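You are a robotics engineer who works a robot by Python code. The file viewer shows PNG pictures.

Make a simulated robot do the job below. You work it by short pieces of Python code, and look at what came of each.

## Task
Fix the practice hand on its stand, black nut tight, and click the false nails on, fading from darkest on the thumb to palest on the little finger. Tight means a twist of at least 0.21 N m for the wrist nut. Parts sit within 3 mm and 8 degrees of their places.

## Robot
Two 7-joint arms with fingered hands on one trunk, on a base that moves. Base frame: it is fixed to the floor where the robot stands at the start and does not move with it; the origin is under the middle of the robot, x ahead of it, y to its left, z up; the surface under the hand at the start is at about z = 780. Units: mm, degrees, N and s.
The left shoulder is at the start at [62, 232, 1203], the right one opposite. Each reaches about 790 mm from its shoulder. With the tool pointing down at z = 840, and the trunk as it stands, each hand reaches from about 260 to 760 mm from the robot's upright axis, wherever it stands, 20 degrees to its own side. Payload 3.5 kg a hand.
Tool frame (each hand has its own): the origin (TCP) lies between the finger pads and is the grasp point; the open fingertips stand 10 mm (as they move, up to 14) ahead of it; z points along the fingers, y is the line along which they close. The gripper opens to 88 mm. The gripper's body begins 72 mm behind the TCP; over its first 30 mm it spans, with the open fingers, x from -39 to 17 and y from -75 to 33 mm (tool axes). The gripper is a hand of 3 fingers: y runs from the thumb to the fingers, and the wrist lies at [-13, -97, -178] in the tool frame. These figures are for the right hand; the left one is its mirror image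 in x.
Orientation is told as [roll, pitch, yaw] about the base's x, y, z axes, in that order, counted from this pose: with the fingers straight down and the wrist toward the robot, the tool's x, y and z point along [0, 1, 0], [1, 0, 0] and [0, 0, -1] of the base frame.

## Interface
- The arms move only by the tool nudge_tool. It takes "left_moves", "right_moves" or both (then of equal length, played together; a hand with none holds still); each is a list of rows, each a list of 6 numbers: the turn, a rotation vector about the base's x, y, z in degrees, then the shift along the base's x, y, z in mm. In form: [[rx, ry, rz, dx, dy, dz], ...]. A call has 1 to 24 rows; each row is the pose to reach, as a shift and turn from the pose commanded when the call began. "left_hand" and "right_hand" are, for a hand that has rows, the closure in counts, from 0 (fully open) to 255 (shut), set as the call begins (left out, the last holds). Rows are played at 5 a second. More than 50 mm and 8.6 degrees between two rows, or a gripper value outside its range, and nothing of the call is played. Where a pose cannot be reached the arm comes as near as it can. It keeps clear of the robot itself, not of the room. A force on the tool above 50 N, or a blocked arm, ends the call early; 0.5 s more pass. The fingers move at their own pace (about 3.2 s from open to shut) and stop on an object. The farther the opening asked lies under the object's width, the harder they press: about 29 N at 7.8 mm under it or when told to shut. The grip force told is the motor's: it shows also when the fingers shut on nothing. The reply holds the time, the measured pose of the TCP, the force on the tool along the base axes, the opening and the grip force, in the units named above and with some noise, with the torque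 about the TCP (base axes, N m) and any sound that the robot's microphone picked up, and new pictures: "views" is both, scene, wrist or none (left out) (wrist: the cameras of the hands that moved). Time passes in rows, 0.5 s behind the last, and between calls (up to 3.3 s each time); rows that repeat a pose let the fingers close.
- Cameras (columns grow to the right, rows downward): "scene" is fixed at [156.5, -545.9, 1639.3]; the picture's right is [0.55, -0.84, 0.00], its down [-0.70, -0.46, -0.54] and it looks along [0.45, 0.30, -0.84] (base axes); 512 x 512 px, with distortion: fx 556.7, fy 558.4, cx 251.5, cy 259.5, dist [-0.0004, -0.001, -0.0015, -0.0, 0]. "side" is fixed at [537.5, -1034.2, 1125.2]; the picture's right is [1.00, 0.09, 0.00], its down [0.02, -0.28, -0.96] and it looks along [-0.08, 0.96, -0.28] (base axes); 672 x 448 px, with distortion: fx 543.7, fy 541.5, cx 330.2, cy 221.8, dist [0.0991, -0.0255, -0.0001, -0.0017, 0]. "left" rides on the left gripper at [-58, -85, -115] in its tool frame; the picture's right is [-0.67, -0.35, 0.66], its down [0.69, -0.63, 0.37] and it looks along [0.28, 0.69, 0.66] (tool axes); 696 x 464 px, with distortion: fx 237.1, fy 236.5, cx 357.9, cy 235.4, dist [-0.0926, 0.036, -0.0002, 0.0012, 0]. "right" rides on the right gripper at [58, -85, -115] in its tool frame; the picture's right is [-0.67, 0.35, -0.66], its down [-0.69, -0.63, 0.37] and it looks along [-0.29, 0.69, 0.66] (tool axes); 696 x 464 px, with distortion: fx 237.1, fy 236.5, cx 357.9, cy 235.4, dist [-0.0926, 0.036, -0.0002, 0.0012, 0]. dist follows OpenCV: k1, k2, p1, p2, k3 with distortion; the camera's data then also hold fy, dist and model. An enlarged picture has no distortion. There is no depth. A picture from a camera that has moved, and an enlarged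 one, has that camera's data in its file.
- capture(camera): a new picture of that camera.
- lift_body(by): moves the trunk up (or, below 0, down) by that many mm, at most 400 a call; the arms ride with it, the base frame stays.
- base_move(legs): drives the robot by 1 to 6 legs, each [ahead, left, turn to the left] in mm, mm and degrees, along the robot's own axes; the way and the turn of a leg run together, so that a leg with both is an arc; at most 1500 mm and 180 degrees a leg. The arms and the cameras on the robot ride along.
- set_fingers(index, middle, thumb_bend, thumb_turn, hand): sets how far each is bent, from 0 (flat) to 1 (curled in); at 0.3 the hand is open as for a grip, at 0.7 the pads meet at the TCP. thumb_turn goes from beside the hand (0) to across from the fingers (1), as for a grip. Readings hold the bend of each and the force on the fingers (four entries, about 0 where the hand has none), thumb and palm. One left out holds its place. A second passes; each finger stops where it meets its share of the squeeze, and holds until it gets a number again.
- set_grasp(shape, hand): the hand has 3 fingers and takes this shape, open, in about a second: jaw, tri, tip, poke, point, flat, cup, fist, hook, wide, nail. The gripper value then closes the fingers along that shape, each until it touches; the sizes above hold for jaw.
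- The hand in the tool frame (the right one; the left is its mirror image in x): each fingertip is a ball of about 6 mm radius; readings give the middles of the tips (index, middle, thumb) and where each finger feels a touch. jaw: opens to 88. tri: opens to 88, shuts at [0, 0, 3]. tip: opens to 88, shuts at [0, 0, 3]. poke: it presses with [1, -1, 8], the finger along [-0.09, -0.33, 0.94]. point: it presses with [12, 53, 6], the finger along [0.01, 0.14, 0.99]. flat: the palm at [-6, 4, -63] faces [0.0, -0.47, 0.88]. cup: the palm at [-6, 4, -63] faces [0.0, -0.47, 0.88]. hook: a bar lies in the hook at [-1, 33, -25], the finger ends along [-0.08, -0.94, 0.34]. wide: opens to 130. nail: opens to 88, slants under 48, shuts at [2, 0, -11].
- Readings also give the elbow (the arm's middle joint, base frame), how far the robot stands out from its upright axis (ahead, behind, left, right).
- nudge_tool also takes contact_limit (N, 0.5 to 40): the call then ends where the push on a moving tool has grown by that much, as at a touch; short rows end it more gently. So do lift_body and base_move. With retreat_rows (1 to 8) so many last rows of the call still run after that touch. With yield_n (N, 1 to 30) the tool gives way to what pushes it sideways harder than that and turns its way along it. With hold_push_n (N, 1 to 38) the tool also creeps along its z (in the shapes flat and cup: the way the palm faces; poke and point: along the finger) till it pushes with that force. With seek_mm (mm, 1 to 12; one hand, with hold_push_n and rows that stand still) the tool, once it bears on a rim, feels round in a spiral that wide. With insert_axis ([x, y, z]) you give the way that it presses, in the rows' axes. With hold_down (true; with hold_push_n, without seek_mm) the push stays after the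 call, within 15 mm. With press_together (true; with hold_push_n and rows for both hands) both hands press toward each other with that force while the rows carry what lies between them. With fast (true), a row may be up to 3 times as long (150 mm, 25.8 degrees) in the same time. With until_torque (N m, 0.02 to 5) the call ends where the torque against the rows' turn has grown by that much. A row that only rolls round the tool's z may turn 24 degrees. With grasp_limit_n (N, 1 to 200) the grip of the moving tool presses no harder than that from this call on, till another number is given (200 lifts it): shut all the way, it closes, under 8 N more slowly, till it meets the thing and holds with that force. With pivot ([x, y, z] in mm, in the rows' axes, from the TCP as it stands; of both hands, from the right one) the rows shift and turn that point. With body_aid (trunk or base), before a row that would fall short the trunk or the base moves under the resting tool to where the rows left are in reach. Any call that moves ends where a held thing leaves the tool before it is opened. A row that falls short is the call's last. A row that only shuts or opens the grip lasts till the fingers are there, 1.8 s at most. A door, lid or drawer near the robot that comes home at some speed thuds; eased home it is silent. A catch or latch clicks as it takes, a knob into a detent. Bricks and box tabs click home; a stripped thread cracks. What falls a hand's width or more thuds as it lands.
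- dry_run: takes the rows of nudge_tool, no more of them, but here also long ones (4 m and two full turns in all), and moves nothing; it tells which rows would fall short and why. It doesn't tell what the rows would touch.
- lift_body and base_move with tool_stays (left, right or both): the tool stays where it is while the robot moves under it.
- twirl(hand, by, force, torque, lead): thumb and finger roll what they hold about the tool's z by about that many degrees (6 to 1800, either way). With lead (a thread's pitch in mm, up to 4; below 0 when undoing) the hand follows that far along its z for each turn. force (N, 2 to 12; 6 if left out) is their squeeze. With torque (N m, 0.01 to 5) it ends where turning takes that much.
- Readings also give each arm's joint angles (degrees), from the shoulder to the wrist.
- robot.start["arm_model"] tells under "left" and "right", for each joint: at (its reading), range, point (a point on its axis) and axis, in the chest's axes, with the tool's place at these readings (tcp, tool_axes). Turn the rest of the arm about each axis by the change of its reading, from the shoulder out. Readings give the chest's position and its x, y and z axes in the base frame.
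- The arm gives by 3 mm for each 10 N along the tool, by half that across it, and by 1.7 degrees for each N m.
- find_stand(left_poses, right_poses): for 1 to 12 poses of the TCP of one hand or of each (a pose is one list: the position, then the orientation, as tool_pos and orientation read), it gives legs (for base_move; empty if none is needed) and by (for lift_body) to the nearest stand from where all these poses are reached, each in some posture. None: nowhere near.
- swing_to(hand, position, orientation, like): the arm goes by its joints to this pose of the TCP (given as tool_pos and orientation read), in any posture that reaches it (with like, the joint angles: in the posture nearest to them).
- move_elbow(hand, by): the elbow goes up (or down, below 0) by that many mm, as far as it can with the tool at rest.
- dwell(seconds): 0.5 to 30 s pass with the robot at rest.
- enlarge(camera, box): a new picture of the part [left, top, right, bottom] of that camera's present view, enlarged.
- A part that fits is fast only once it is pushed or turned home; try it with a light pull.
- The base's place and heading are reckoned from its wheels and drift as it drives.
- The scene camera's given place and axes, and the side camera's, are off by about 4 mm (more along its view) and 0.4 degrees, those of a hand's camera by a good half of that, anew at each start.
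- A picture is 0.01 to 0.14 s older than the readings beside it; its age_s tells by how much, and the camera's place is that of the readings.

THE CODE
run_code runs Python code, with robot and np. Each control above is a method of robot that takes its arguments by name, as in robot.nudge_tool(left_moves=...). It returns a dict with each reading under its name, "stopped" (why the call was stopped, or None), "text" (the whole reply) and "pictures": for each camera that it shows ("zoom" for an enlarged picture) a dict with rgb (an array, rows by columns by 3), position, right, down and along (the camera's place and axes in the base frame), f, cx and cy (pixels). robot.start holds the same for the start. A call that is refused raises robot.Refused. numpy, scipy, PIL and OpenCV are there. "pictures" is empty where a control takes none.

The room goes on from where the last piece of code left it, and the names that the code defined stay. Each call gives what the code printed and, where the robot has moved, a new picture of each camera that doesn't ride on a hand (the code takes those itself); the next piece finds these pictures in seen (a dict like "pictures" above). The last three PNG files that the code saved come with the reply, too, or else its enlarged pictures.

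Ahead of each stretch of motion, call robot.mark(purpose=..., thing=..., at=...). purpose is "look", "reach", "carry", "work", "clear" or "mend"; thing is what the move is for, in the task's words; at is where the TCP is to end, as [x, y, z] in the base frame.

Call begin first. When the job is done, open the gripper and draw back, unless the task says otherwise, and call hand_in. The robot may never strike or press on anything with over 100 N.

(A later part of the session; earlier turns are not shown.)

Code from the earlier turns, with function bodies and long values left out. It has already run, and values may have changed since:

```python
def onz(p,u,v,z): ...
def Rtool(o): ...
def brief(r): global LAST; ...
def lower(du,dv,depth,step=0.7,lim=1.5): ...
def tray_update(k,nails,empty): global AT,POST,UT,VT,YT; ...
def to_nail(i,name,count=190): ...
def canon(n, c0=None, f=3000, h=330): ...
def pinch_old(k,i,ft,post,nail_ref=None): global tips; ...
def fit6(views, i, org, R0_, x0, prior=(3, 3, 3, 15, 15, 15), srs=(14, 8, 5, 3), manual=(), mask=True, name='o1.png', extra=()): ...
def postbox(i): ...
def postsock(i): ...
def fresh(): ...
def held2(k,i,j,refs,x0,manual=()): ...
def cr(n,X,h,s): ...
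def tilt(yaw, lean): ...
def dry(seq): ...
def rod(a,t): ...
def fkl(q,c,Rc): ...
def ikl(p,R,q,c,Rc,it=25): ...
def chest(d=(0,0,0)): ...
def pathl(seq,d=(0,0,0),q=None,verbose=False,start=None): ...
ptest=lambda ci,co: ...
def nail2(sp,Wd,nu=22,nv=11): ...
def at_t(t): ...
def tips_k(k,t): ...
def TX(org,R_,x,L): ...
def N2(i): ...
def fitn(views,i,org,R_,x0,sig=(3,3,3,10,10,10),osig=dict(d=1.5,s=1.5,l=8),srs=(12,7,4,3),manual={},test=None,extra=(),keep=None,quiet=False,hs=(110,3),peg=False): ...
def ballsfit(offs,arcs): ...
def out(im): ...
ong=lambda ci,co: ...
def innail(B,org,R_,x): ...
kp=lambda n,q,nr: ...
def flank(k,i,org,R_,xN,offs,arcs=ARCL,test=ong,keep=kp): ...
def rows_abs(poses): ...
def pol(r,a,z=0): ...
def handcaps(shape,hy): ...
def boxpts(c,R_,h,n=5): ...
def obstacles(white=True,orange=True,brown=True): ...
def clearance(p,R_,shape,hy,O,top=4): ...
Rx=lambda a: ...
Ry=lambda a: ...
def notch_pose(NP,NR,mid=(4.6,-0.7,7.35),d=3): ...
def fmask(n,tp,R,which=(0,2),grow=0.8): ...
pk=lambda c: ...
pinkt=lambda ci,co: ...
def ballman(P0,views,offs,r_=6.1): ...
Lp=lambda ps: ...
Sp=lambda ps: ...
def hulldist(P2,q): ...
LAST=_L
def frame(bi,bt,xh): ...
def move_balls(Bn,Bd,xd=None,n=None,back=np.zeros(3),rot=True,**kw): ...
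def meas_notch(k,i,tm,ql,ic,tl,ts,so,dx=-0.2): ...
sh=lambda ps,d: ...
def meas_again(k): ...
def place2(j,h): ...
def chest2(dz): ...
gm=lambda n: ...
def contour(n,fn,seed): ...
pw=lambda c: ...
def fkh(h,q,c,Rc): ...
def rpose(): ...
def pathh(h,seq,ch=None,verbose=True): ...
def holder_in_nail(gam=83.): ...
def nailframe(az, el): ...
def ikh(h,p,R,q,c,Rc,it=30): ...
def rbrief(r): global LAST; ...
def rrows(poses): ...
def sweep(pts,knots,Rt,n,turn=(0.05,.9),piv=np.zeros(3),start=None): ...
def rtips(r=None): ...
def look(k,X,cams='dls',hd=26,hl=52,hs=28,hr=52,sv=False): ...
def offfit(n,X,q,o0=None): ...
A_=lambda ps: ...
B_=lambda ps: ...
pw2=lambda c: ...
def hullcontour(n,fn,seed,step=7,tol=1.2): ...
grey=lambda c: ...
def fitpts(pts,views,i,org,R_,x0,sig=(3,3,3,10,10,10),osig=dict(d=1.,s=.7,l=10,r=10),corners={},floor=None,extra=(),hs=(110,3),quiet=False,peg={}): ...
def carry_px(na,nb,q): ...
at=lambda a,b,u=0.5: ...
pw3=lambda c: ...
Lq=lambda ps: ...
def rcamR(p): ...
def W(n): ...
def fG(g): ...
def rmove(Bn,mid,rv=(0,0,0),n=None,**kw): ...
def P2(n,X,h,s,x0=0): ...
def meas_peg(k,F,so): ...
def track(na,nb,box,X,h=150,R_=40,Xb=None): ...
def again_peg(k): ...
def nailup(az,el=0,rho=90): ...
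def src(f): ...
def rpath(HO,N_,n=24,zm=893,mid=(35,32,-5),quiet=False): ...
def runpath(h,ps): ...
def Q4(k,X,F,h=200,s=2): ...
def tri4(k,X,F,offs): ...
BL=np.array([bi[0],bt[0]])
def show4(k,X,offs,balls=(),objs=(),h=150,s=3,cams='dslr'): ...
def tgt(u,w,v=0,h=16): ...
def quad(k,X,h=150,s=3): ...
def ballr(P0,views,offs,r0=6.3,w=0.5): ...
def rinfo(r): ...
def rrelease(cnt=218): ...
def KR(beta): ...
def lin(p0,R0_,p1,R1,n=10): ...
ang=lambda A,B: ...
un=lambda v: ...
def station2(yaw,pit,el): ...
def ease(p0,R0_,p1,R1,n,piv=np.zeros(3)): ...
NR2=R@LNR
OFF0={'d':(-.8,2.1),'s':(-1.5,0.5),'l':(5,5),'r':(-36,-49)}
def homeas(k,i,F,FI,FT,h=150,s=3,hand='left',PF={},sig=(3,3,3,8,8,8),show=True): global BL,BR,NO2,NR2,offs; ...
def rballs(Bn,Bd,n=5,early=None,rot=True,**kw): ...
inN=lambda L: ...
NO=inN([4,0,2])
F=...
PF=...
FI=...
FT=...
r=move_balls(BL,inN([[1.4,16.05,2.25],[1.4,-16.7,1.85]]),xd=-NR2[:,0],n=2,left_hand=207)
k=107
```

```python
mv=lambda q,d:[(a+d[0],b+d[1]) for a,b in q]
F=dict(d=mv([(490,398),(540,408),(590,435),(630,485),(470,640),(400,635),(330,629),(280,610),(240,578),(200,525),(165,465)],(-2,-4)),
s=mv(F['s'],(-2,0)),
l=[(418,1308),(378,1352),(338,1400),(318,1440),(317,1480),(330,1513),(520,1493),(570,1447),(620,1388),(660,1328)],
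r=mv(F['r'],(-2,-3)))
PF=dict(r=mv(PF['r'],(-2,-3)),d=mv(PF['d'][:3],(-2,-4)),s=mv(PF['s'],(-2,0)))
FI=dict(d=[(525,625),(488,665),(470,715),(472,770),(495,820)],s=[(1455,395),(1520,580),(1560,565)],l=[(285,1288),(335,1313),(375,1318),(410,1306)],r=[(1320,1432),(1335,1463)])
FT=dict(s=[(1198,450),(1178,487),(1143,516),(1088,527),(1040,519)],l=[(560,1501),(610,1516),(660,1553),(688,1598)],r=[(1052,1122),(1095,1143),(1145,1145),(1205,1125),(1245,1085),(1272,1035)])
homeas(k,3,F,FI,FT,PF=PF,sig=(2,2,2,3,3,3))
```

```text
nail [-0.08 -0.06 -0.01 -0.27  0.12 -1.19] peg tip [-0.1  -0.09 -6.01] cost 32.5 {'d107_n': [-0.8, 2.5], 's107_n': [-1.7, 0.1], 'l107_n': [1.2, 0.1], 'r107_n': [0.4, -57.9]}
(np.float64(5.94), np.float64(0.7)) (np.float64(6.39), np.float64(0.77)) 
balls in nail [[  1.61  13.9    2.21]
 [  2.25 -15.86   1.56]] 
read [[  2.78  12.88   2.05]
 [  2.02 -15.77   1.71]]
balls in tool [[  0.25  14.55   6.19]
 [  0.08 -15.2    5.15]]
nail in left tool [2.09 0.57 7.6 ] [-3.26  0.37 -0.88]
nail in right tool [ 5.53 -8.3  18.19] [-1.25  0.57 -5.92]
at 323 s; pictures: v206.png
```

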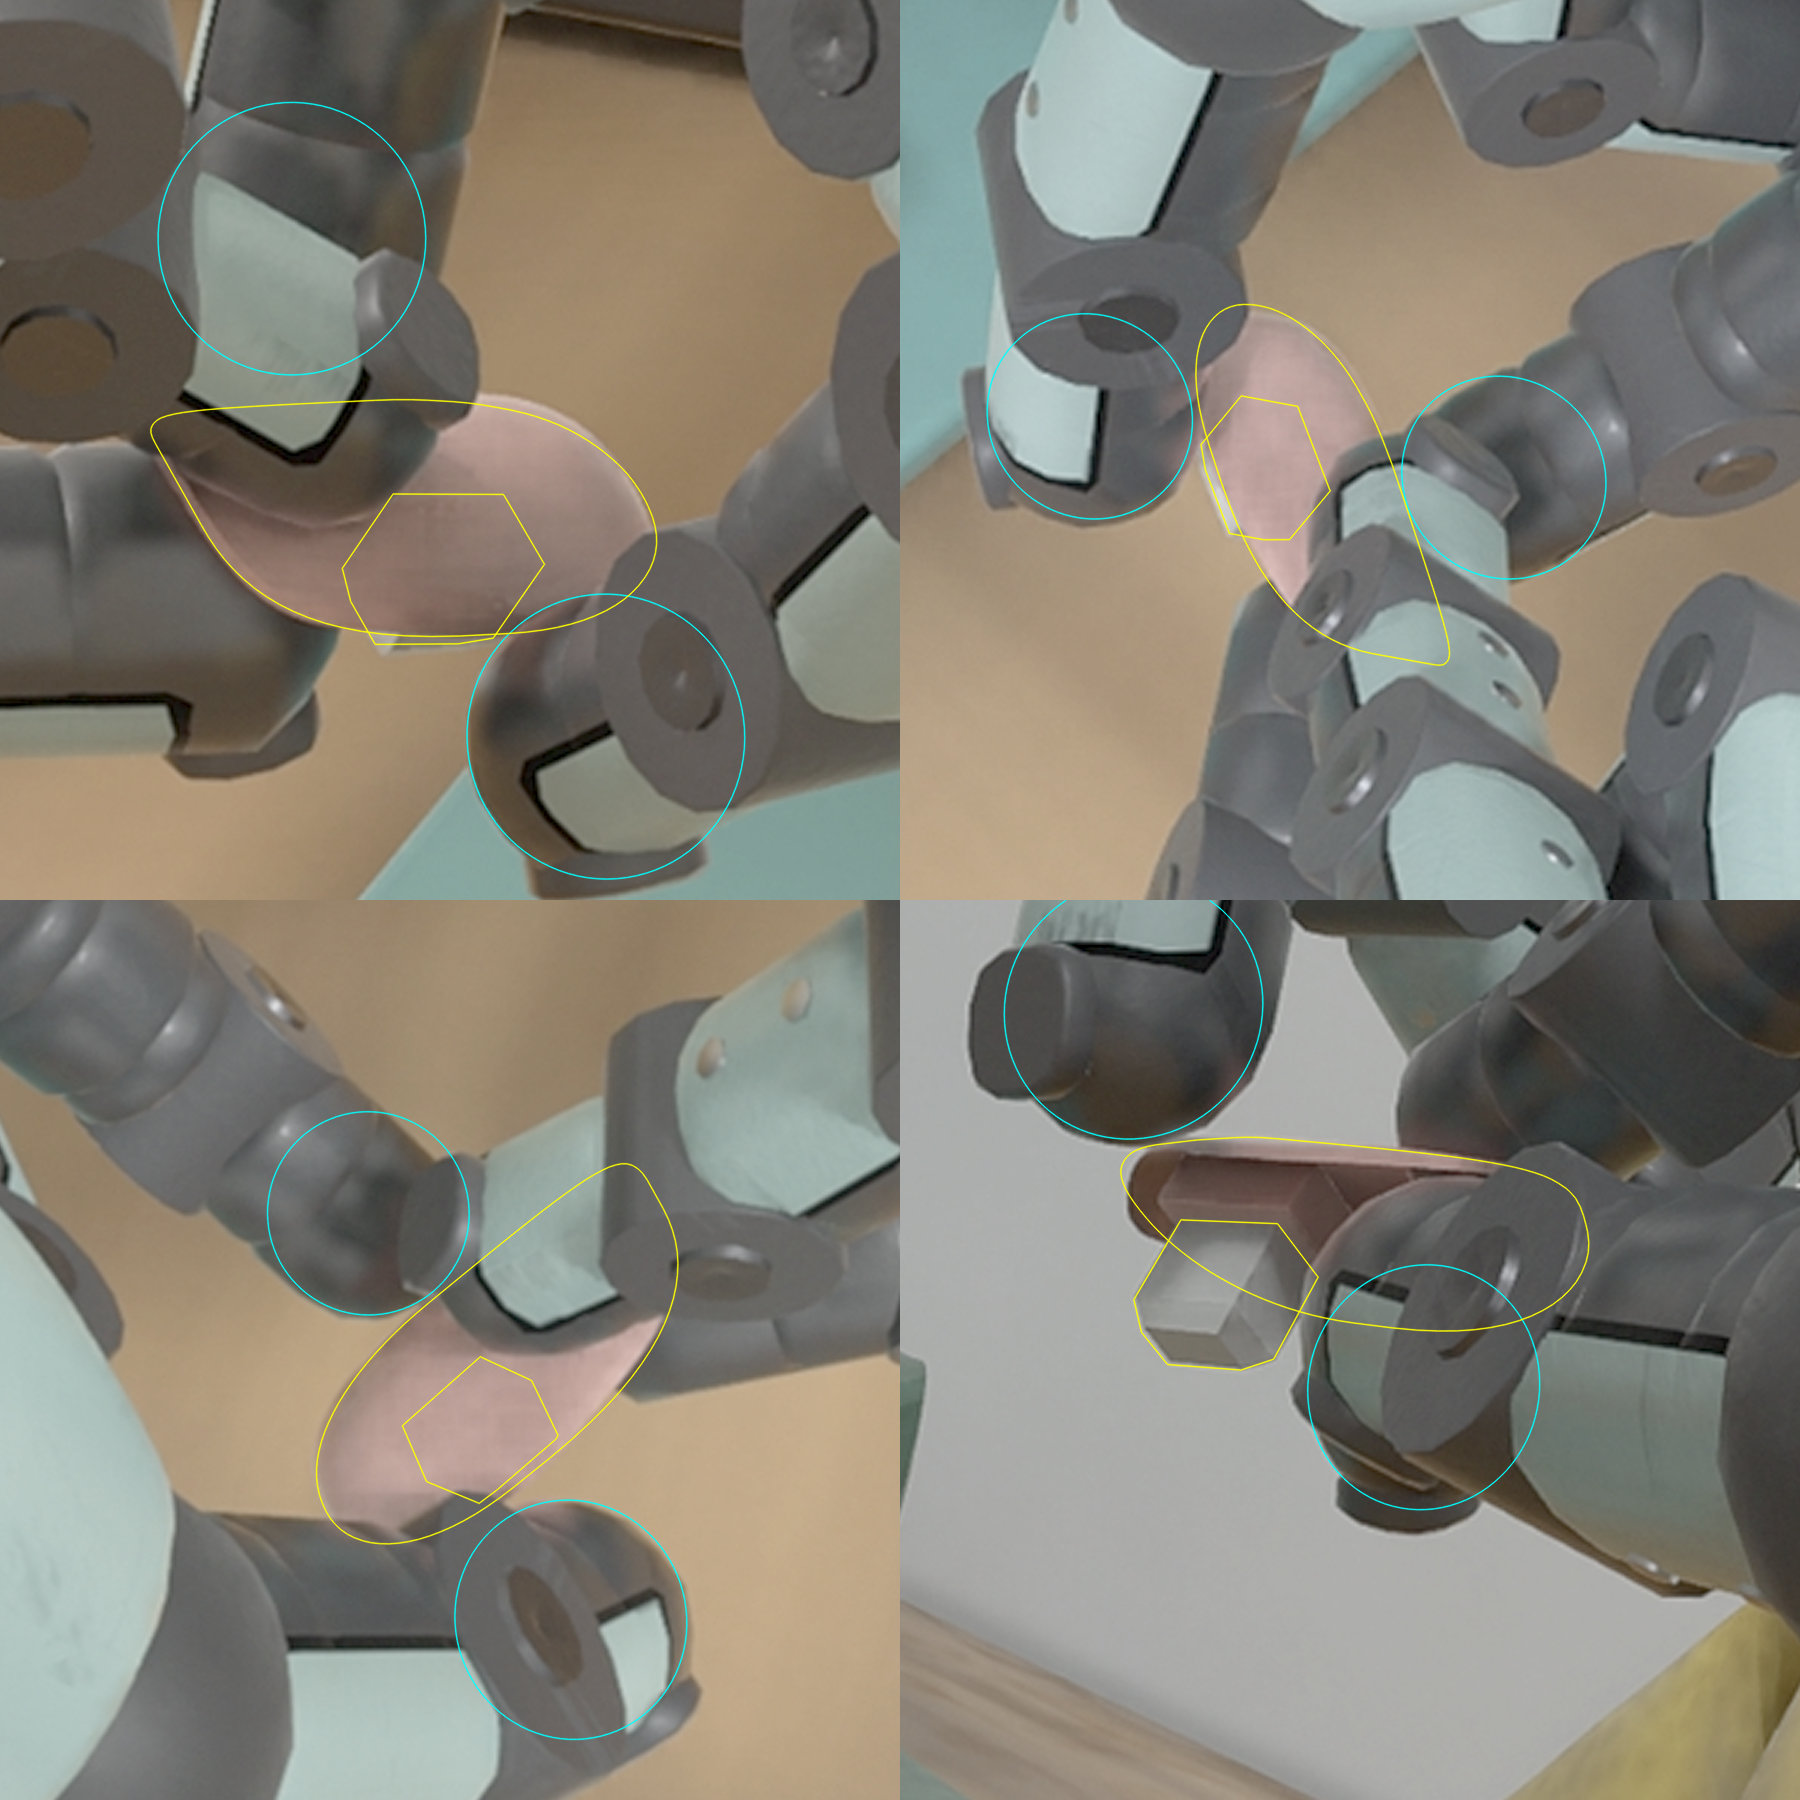

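```python
r=robot.nudge_tool(left_moves=[[0]*6],left_hand=255,grasp_limit_n=3);brief(r);rinfo(r)
k=108;look(k,NO,'dlsr',hd=30,hs=32,hl=56,hr=52);quad(k,NO)
f=r['left_finger forces']
if min(f[0],f[4])>1.5:
    r=robot.nudge_tool(right_moves=[[0]*6],grasp_limit_n=1);brief(r);rinfo(r);print(r['right_bend'])
    k=109;look(k,NO,'dlsr',hd=30,hs=32,hl=56,hr=52);quad(k,NO)
```

```text
t: 324.3 | tool_pos: [506.1, -547.0, 870.5] | orientation: [-18.9, 21.1, -55.0] | wrist_force: [0.6, -0.2, -0.6] | mean force: [0.23, -0.45, 0.1] | ft_torque: [0.02, 0.01, 0.02] | finger_gap: 7.2 | gripper_force: 3.1 | finger forces: [4.4, 0.1, 0.0, 0.1, 3.4, 0.0] | fingertips: [[-0.2, 10.1, 4.2], [8.3, -3.1, -43.1], [-0.3, -12.3, 3.2]] | touch: [[-1.1, 6.6, 3.7], -, [-0.3, -7.2, 4.7]] | joint angles: [92.1, 22.9, -71.0, 72.1, 110.7, -78.7, 57.6]
['right_tool_pos: [494.4, -557.3, 877.2]', 'right_orientation: [33.2, -60.6, -14.0]', 'right_finger_gap: 0.0', 'right_finger forces: [4.5, 0.1, 0.1, 0.0, 4.4, 0.0]', 'right_fingertips: [[0.7, 2.6, 3.3], [-8.5, -3.4, -43.8], [0.1, -8.8, 3.0]]', 'right_touch: [[1.5, -1.7, 3.9], -, [-0.2, -4.9, 3.3]]']
t: 325.0 | tool_pos: [506.2, -547.0, 870.7] | orientation: [-18.9, 21.1, -55.0] | wrist_force: [0.5, -0.6, -0.4] | mean force: [0.53, -0.28, -0.08] | ft_torque: [0.02, 0.01, 0.03] | finger_gap: 7.3 | gripper_force: 3.0 | finger forces: [4.6, 0.1, 0.0, 0.0, 3.4, 0.0] | fingertips: [[-0.2, 10.1, 4.2], [6.6, -2.8, -43.9], [-0.3, -12.3, 3.2]] | touch: [[-0.5, 6.1, 4.2], -, [0.5, -7.5, 3.8]] | joint angles: [92.1, 23.0, -71.0, 72.1, 110.7, -78.7, 57.5] | right joints allow a turn about the tool's z of: [240.0, -170.0]
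['right_tool_pos: [494.3, -557.3, 877.1]', 'right_orientation: [33.1, -60.6, -14.0]', 'right_finger_gap: 0.0', 'right_finger forces: [2.2, 0.0, 0.0, 0.0, 2.4, 0.0]', 'right_fingertips: [[1.0, 3.8, 3.5], [-7.8, -3.3, -44.0], [0.4, -8.2, 3.1]]', 'right_touch: [[0.7, 0.1, 4.5], -, [1.2, -2.5, 4.3]]']
[0.68, 0.96, 0.7, 1.0]
at 325 s; pictures: scene, side, v207.png, v208.png
```

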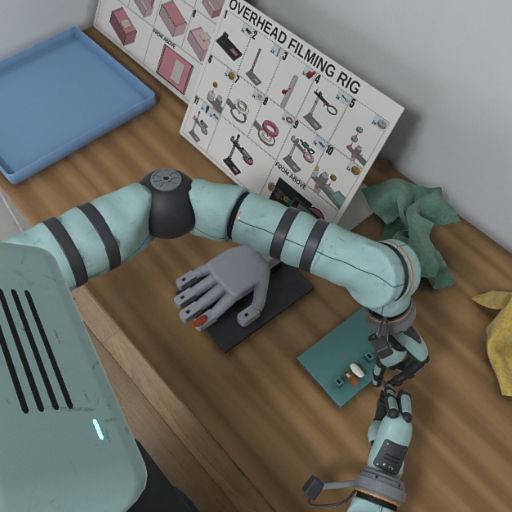

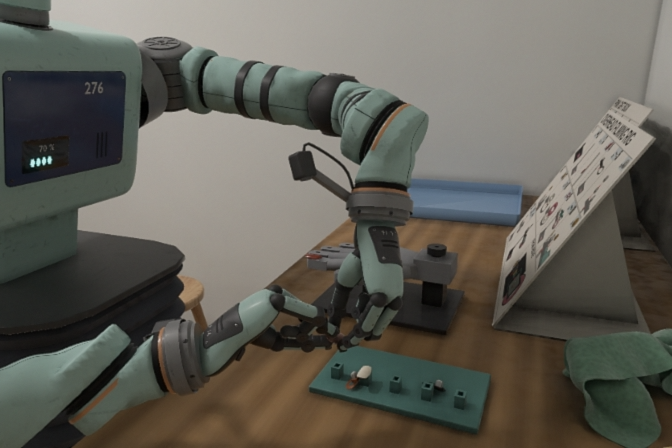

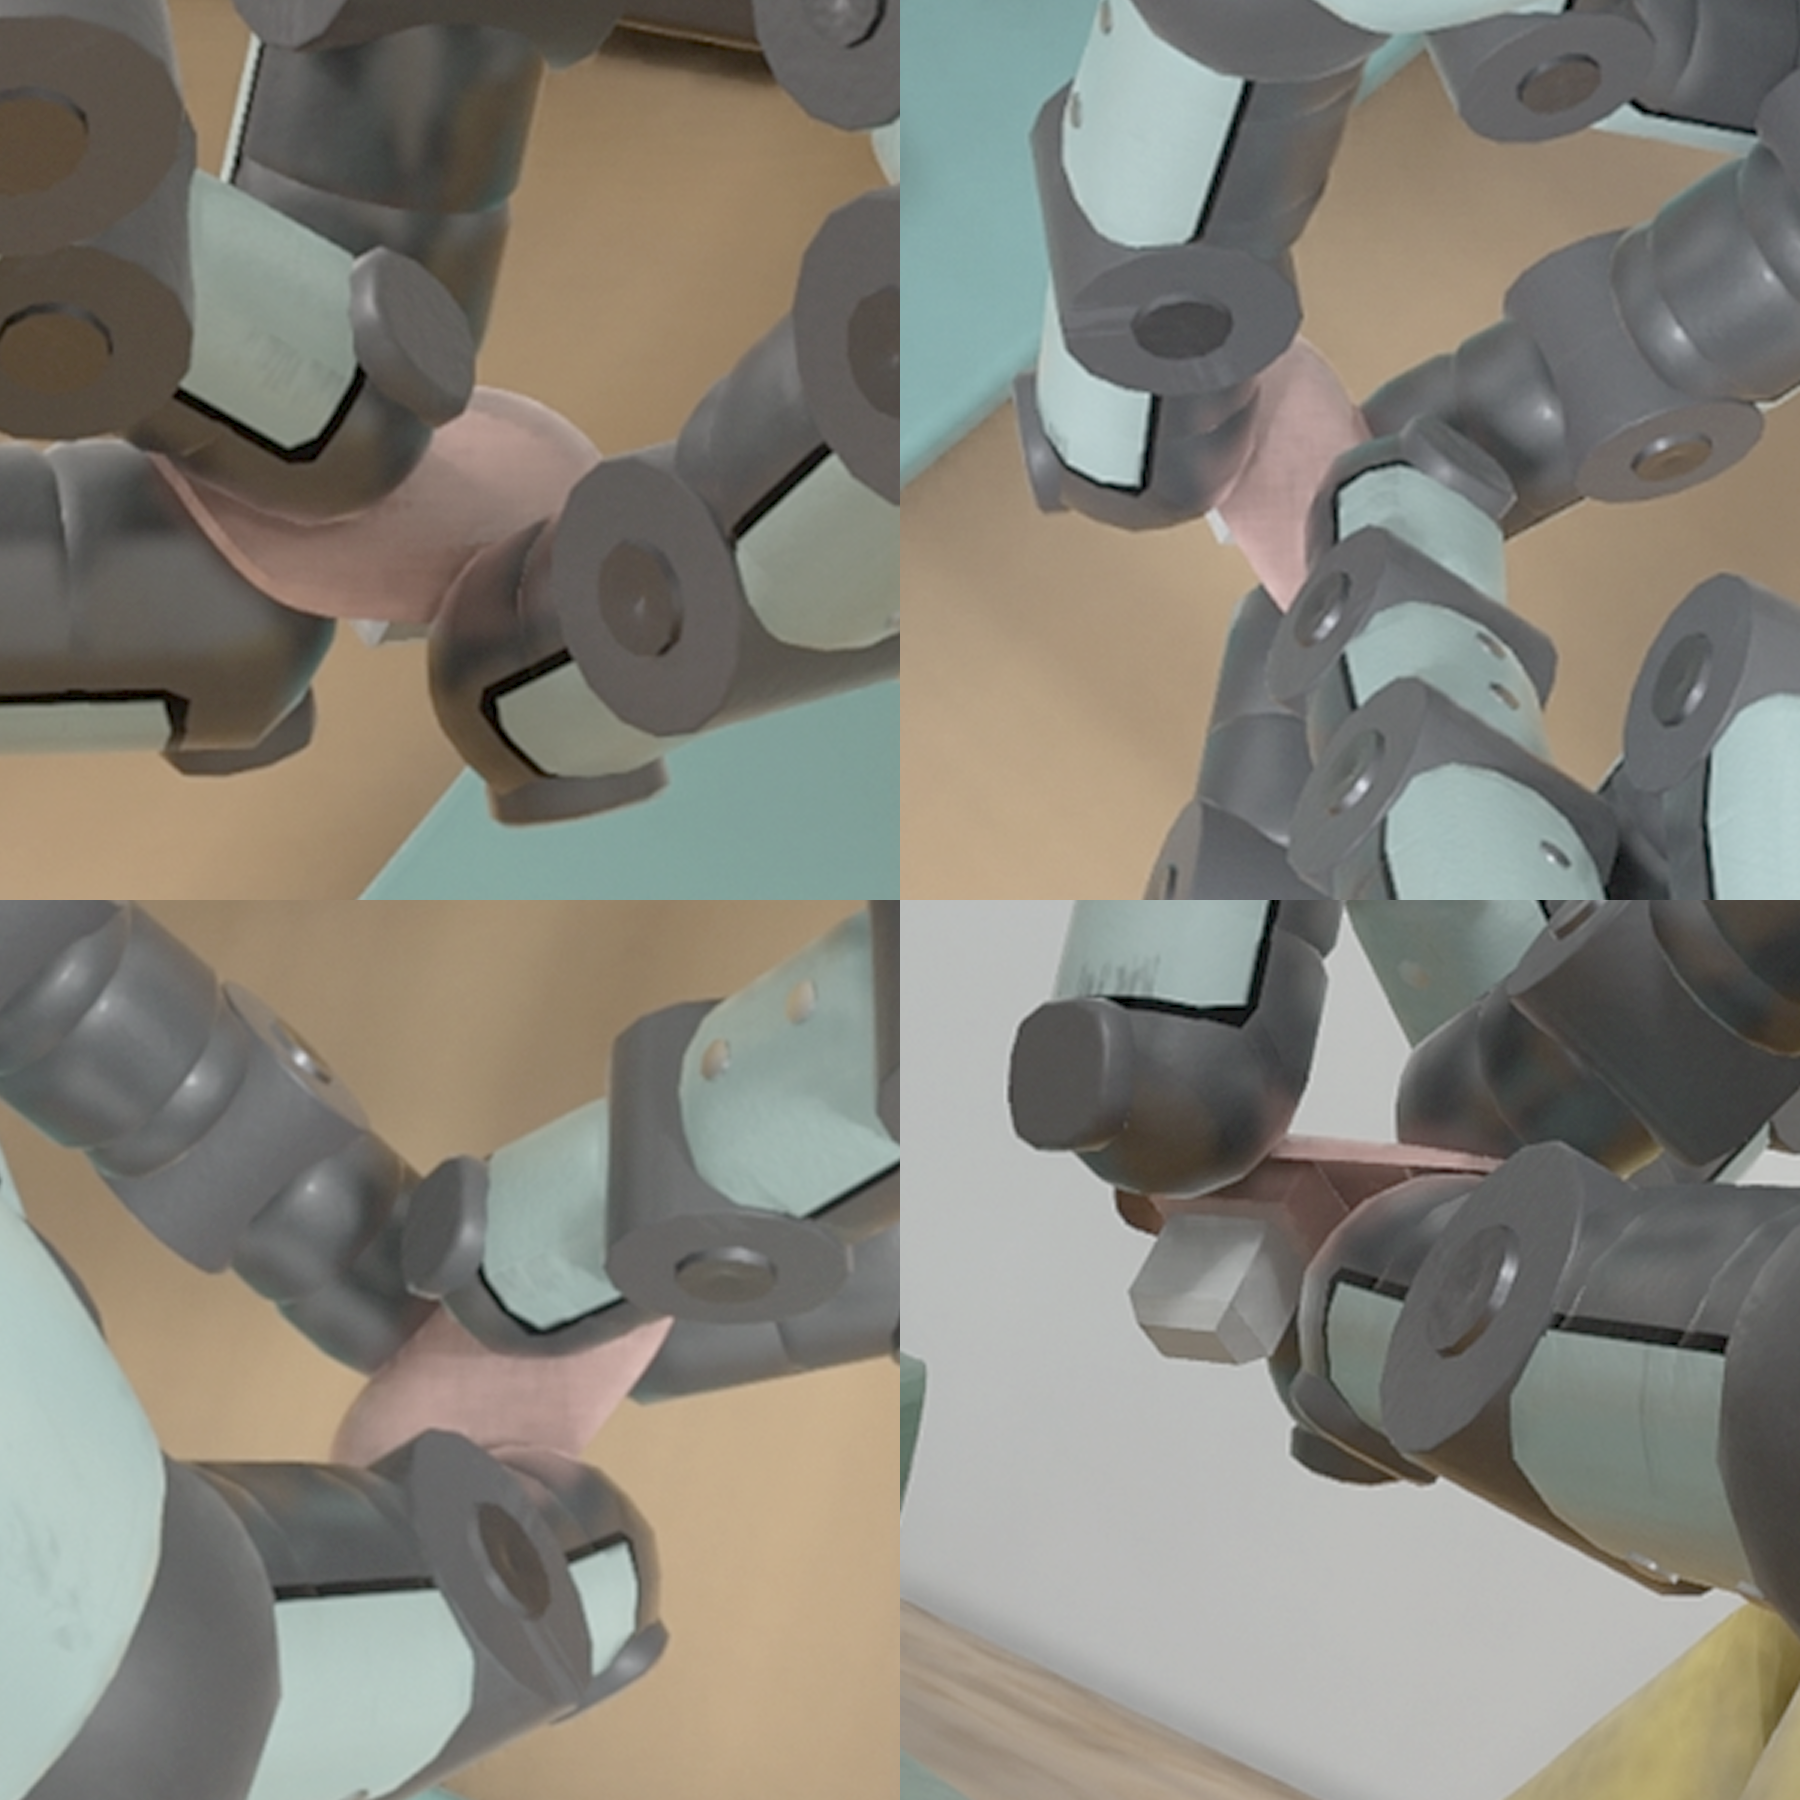

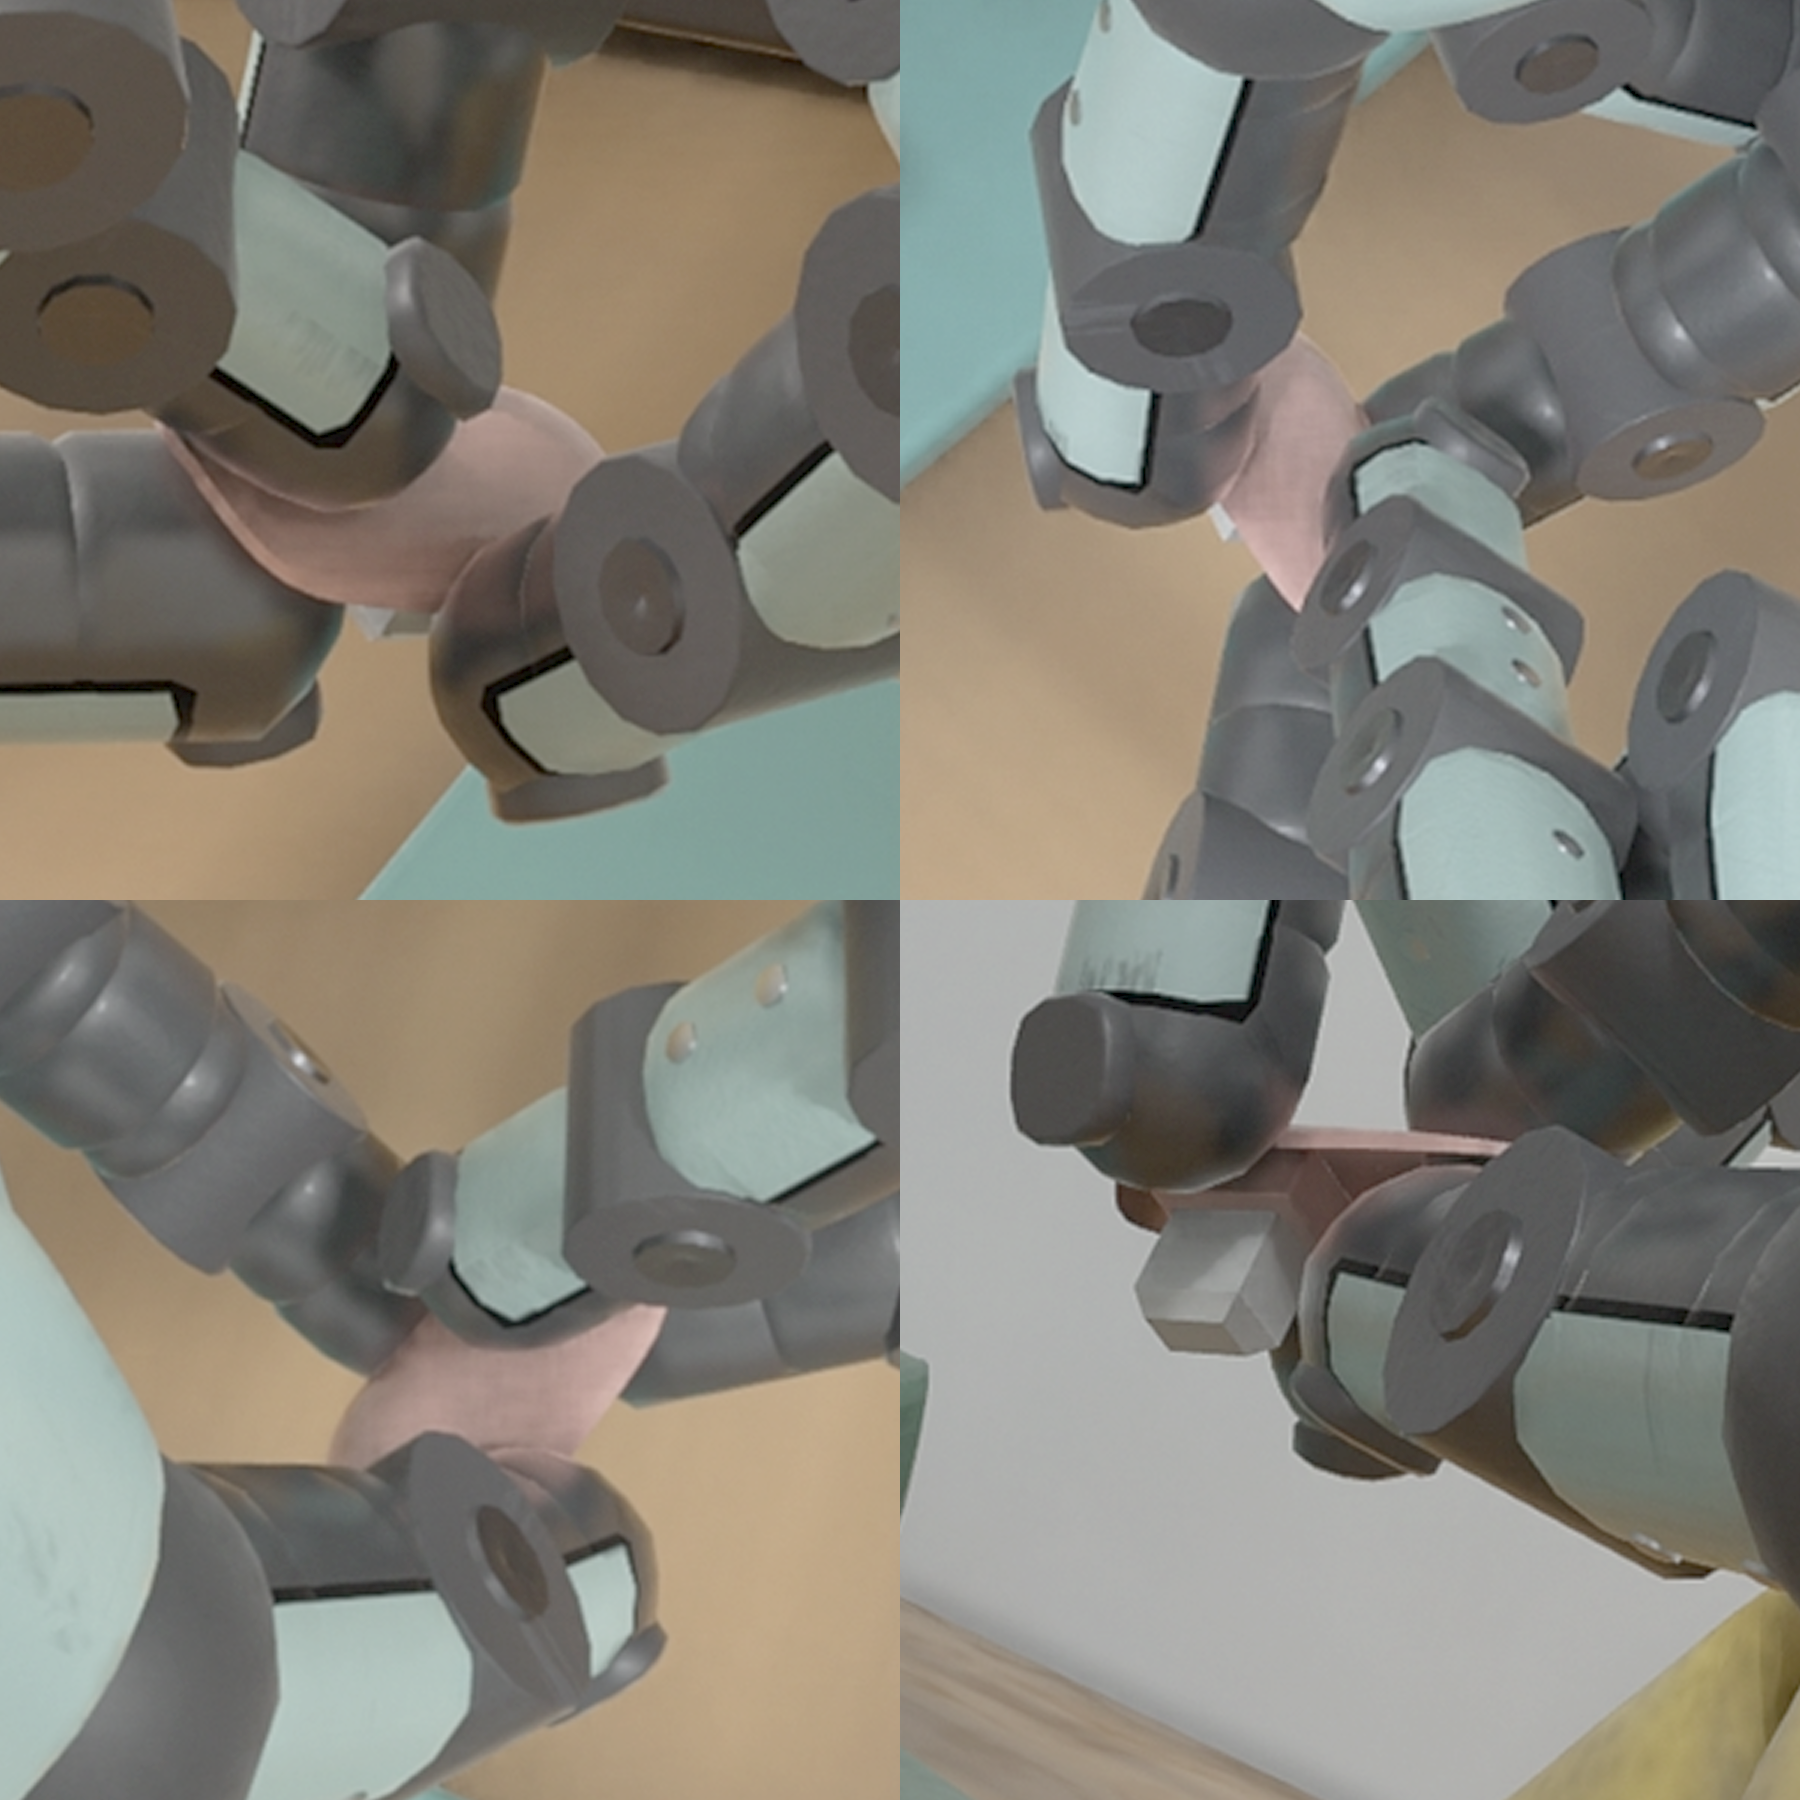

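```python
robot.mark(purpose='clear',thing='pink false nail',at=rpose()[0].round(1).tolist())
r=robot.nudge_tool(right_moves=[[0]*6],right_hand=222);brief(r);rinfo(r)
k=110;look(k,NO,'dlsr',hd=30,hs=32,hl=56,hr=52);quad(k,NO)
```

```text
t: 326.3 | tool_pos: [506.2, -547.5, 871.1] | orientation: [-18.9, 21.1, -55.0] | wrist_force: [0.0, -0.3, 0.1] | mean force: [0.43, 0.03, -0.06] | ft_torque: [0.0, -0.04, -0.03] | finger_gap: 3.4 | gripper_force: 0.0 | finger forces: [0.1, 0.0, 0.0, 0.0, 0.1, 0.1] | fingertips: [[-1.0, 6.3, 3.5], [6.9, -3.1, -41.0], [0.3, -7.9, 2.1]] | joint angles: [92.2, 22.9, -70.9, 71.9, 110.8, -78.7, 57.5] | right joints allow a turn about the tool's z of: [240.0, -170.0] | stopped in row 1 (left hand): the held thing left the tool; the commanded pose is now the measured one
['right_tool_pos: [494.6, -557.4, 877.1]', 'right_orientation: [33.2, -60.7, -14.0]', 'right_finger_gap: 8.7', 'right_finger forces: [0.0, 0.0, 0.0, 0.0, 0.0, 0.1]', 'right_fingertips: [[0.1, 11.0, 4.2], [-7.8, -2.9, -40.1], [-0.1, -13.1, 3.3]]']
at 326 s; pictures: scene, side, v209.png
```

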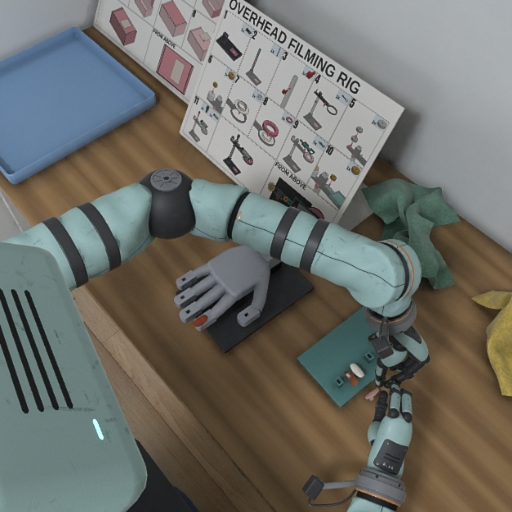

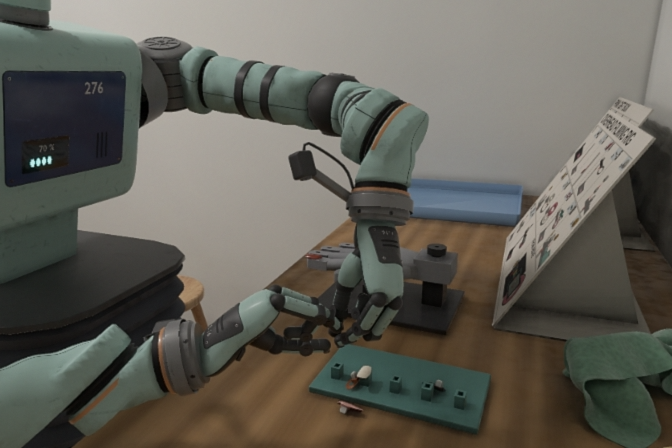

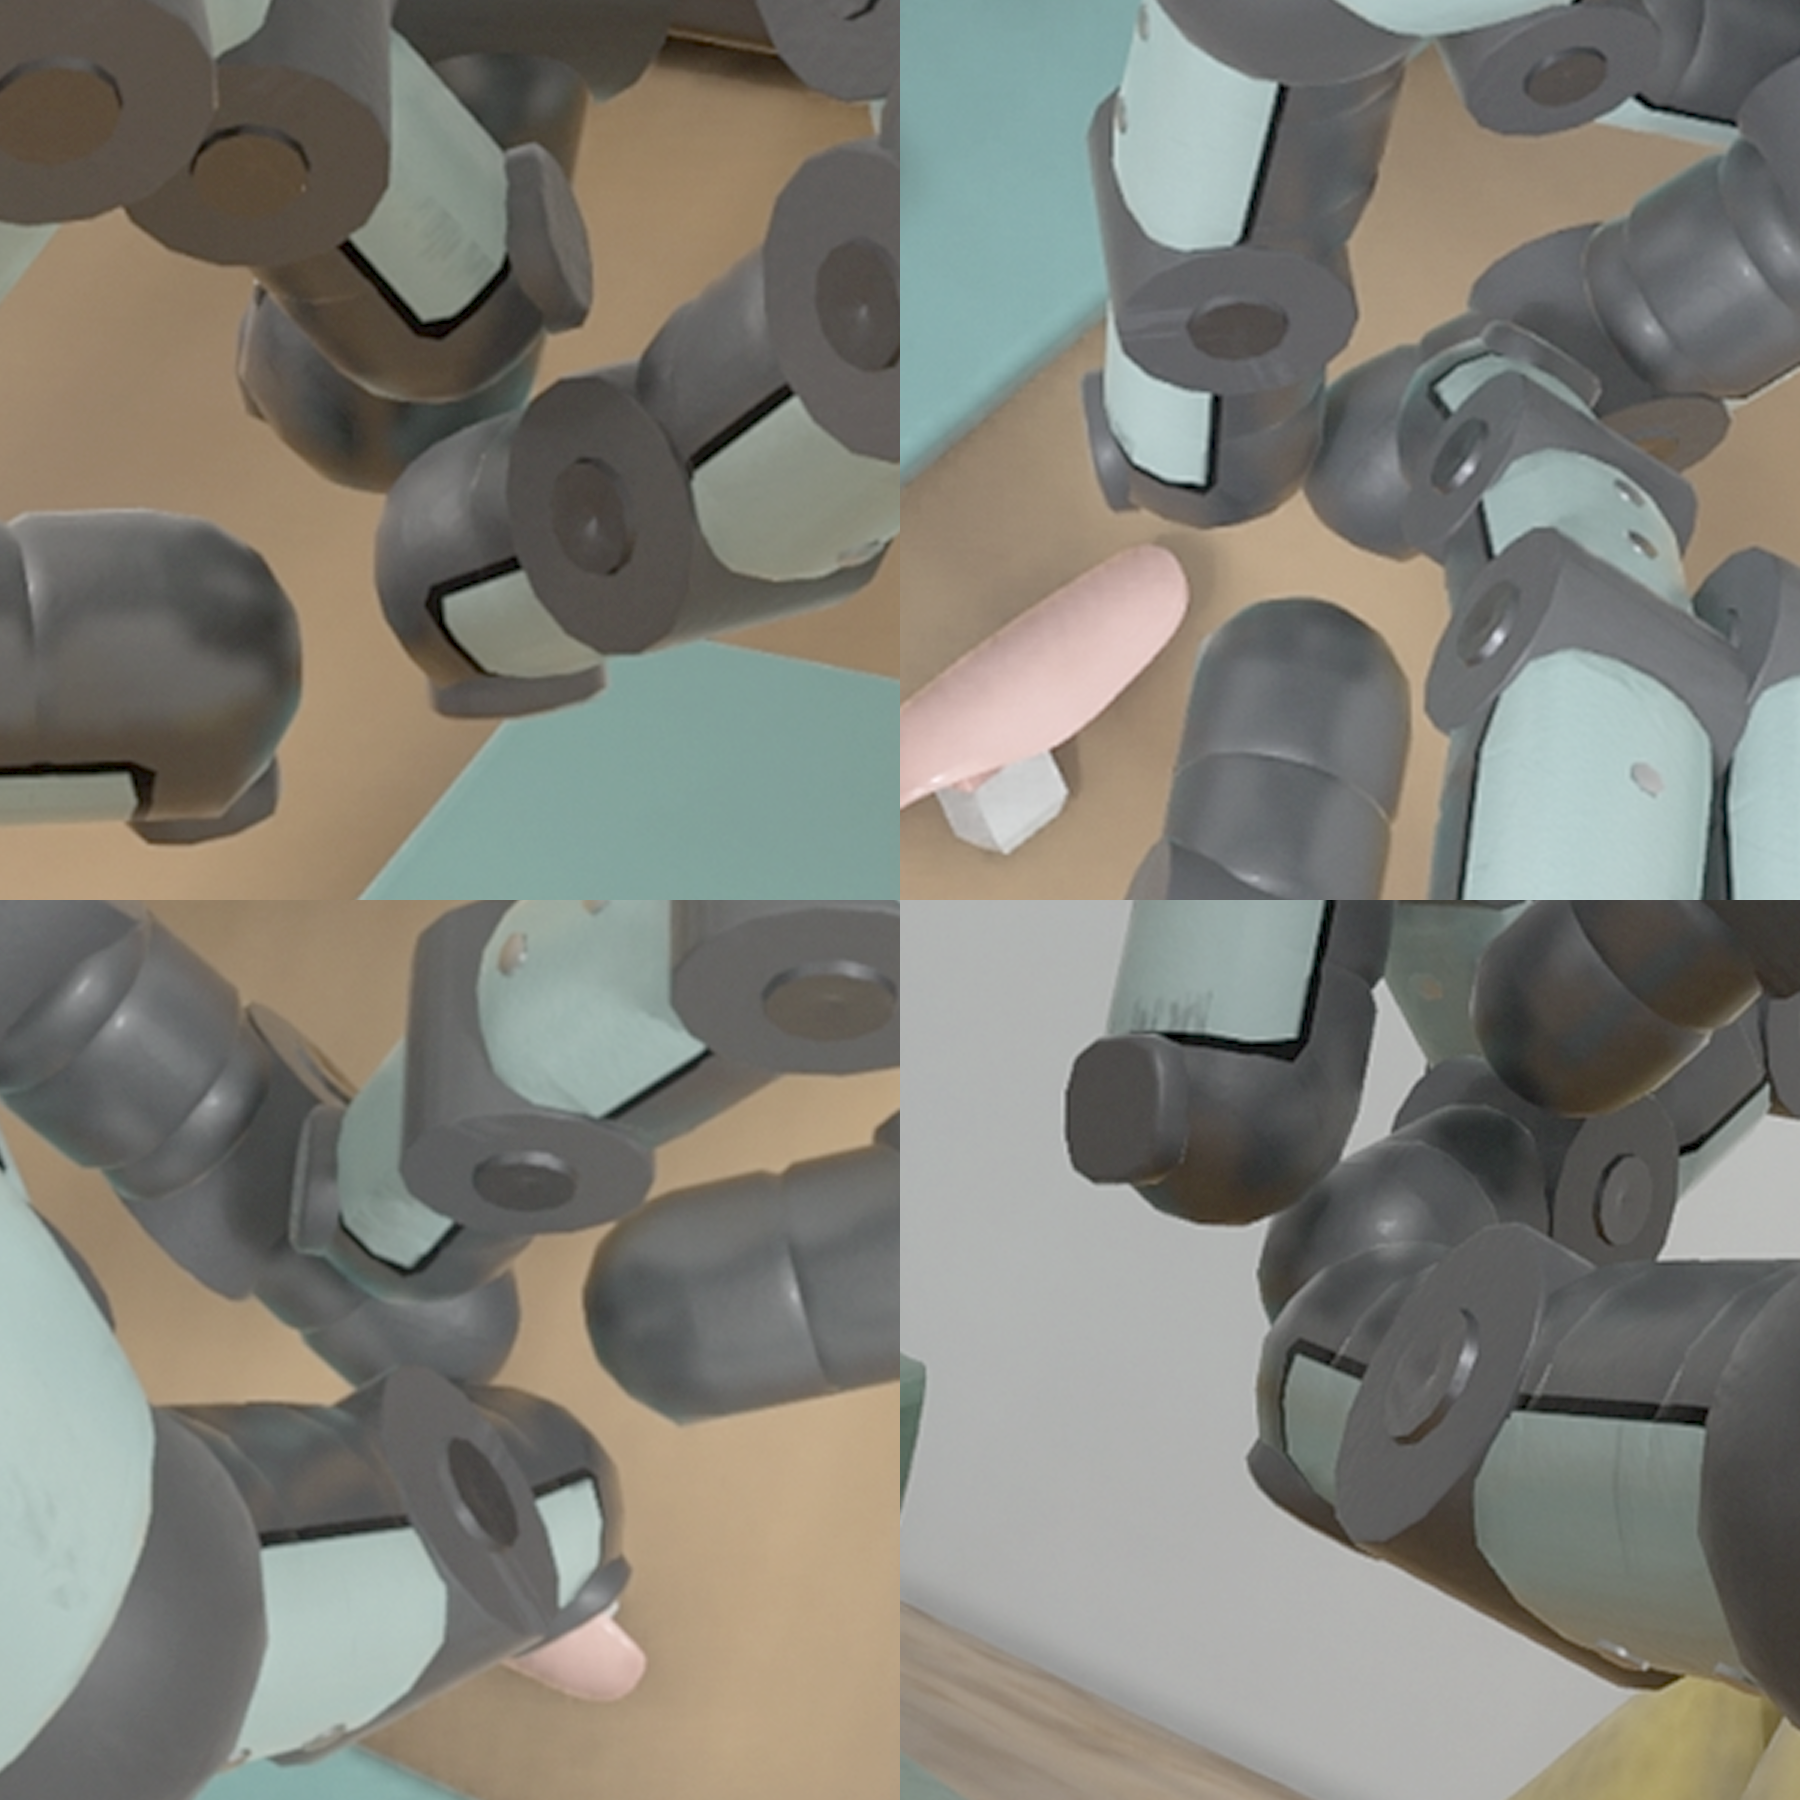

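```python
NO=onz(seen['scene'],372,393,783);print(NO,onz(seen['side'],349,407,783))
k=111;look(k,NO,'dslr',hd=30,hs=32,hl=40,hr=60);quad(k,NO)
c,Rc=chest()
for h in('left','right'):
    q,e,P_=ikh(h,np.array(LAST[h+'_tool_pos']),Rtool(LAST[h+'_orientation']),np.array(LAST[h+'_joint angles']),c,Rc);print(h,np.round(P_))
```

```text
[ 511.85 -542.09  783.  ] [ 514.58 -543.11  783.  ]
left [[ 150. -171. 1095.]
 [ 189. -118. 1111.]
 [ 277. -135. 1098.]
 [ 476. -203. 1070.]
 [ 518. -290. 1064.]
 [ 545. -482. 1059.]
 [ 543. -503. 1008.]]
right [[  60. -505. 1096.]
 [  48. -571. 1095.]
 [  43. -634. 1030.]
 [  58. -772.  869.]
 [ 144. -733.  851.]
 [ 302. -621.  862.]
 [ 355. -609.  873.]]
at 326 s; pictures: v210.png
```

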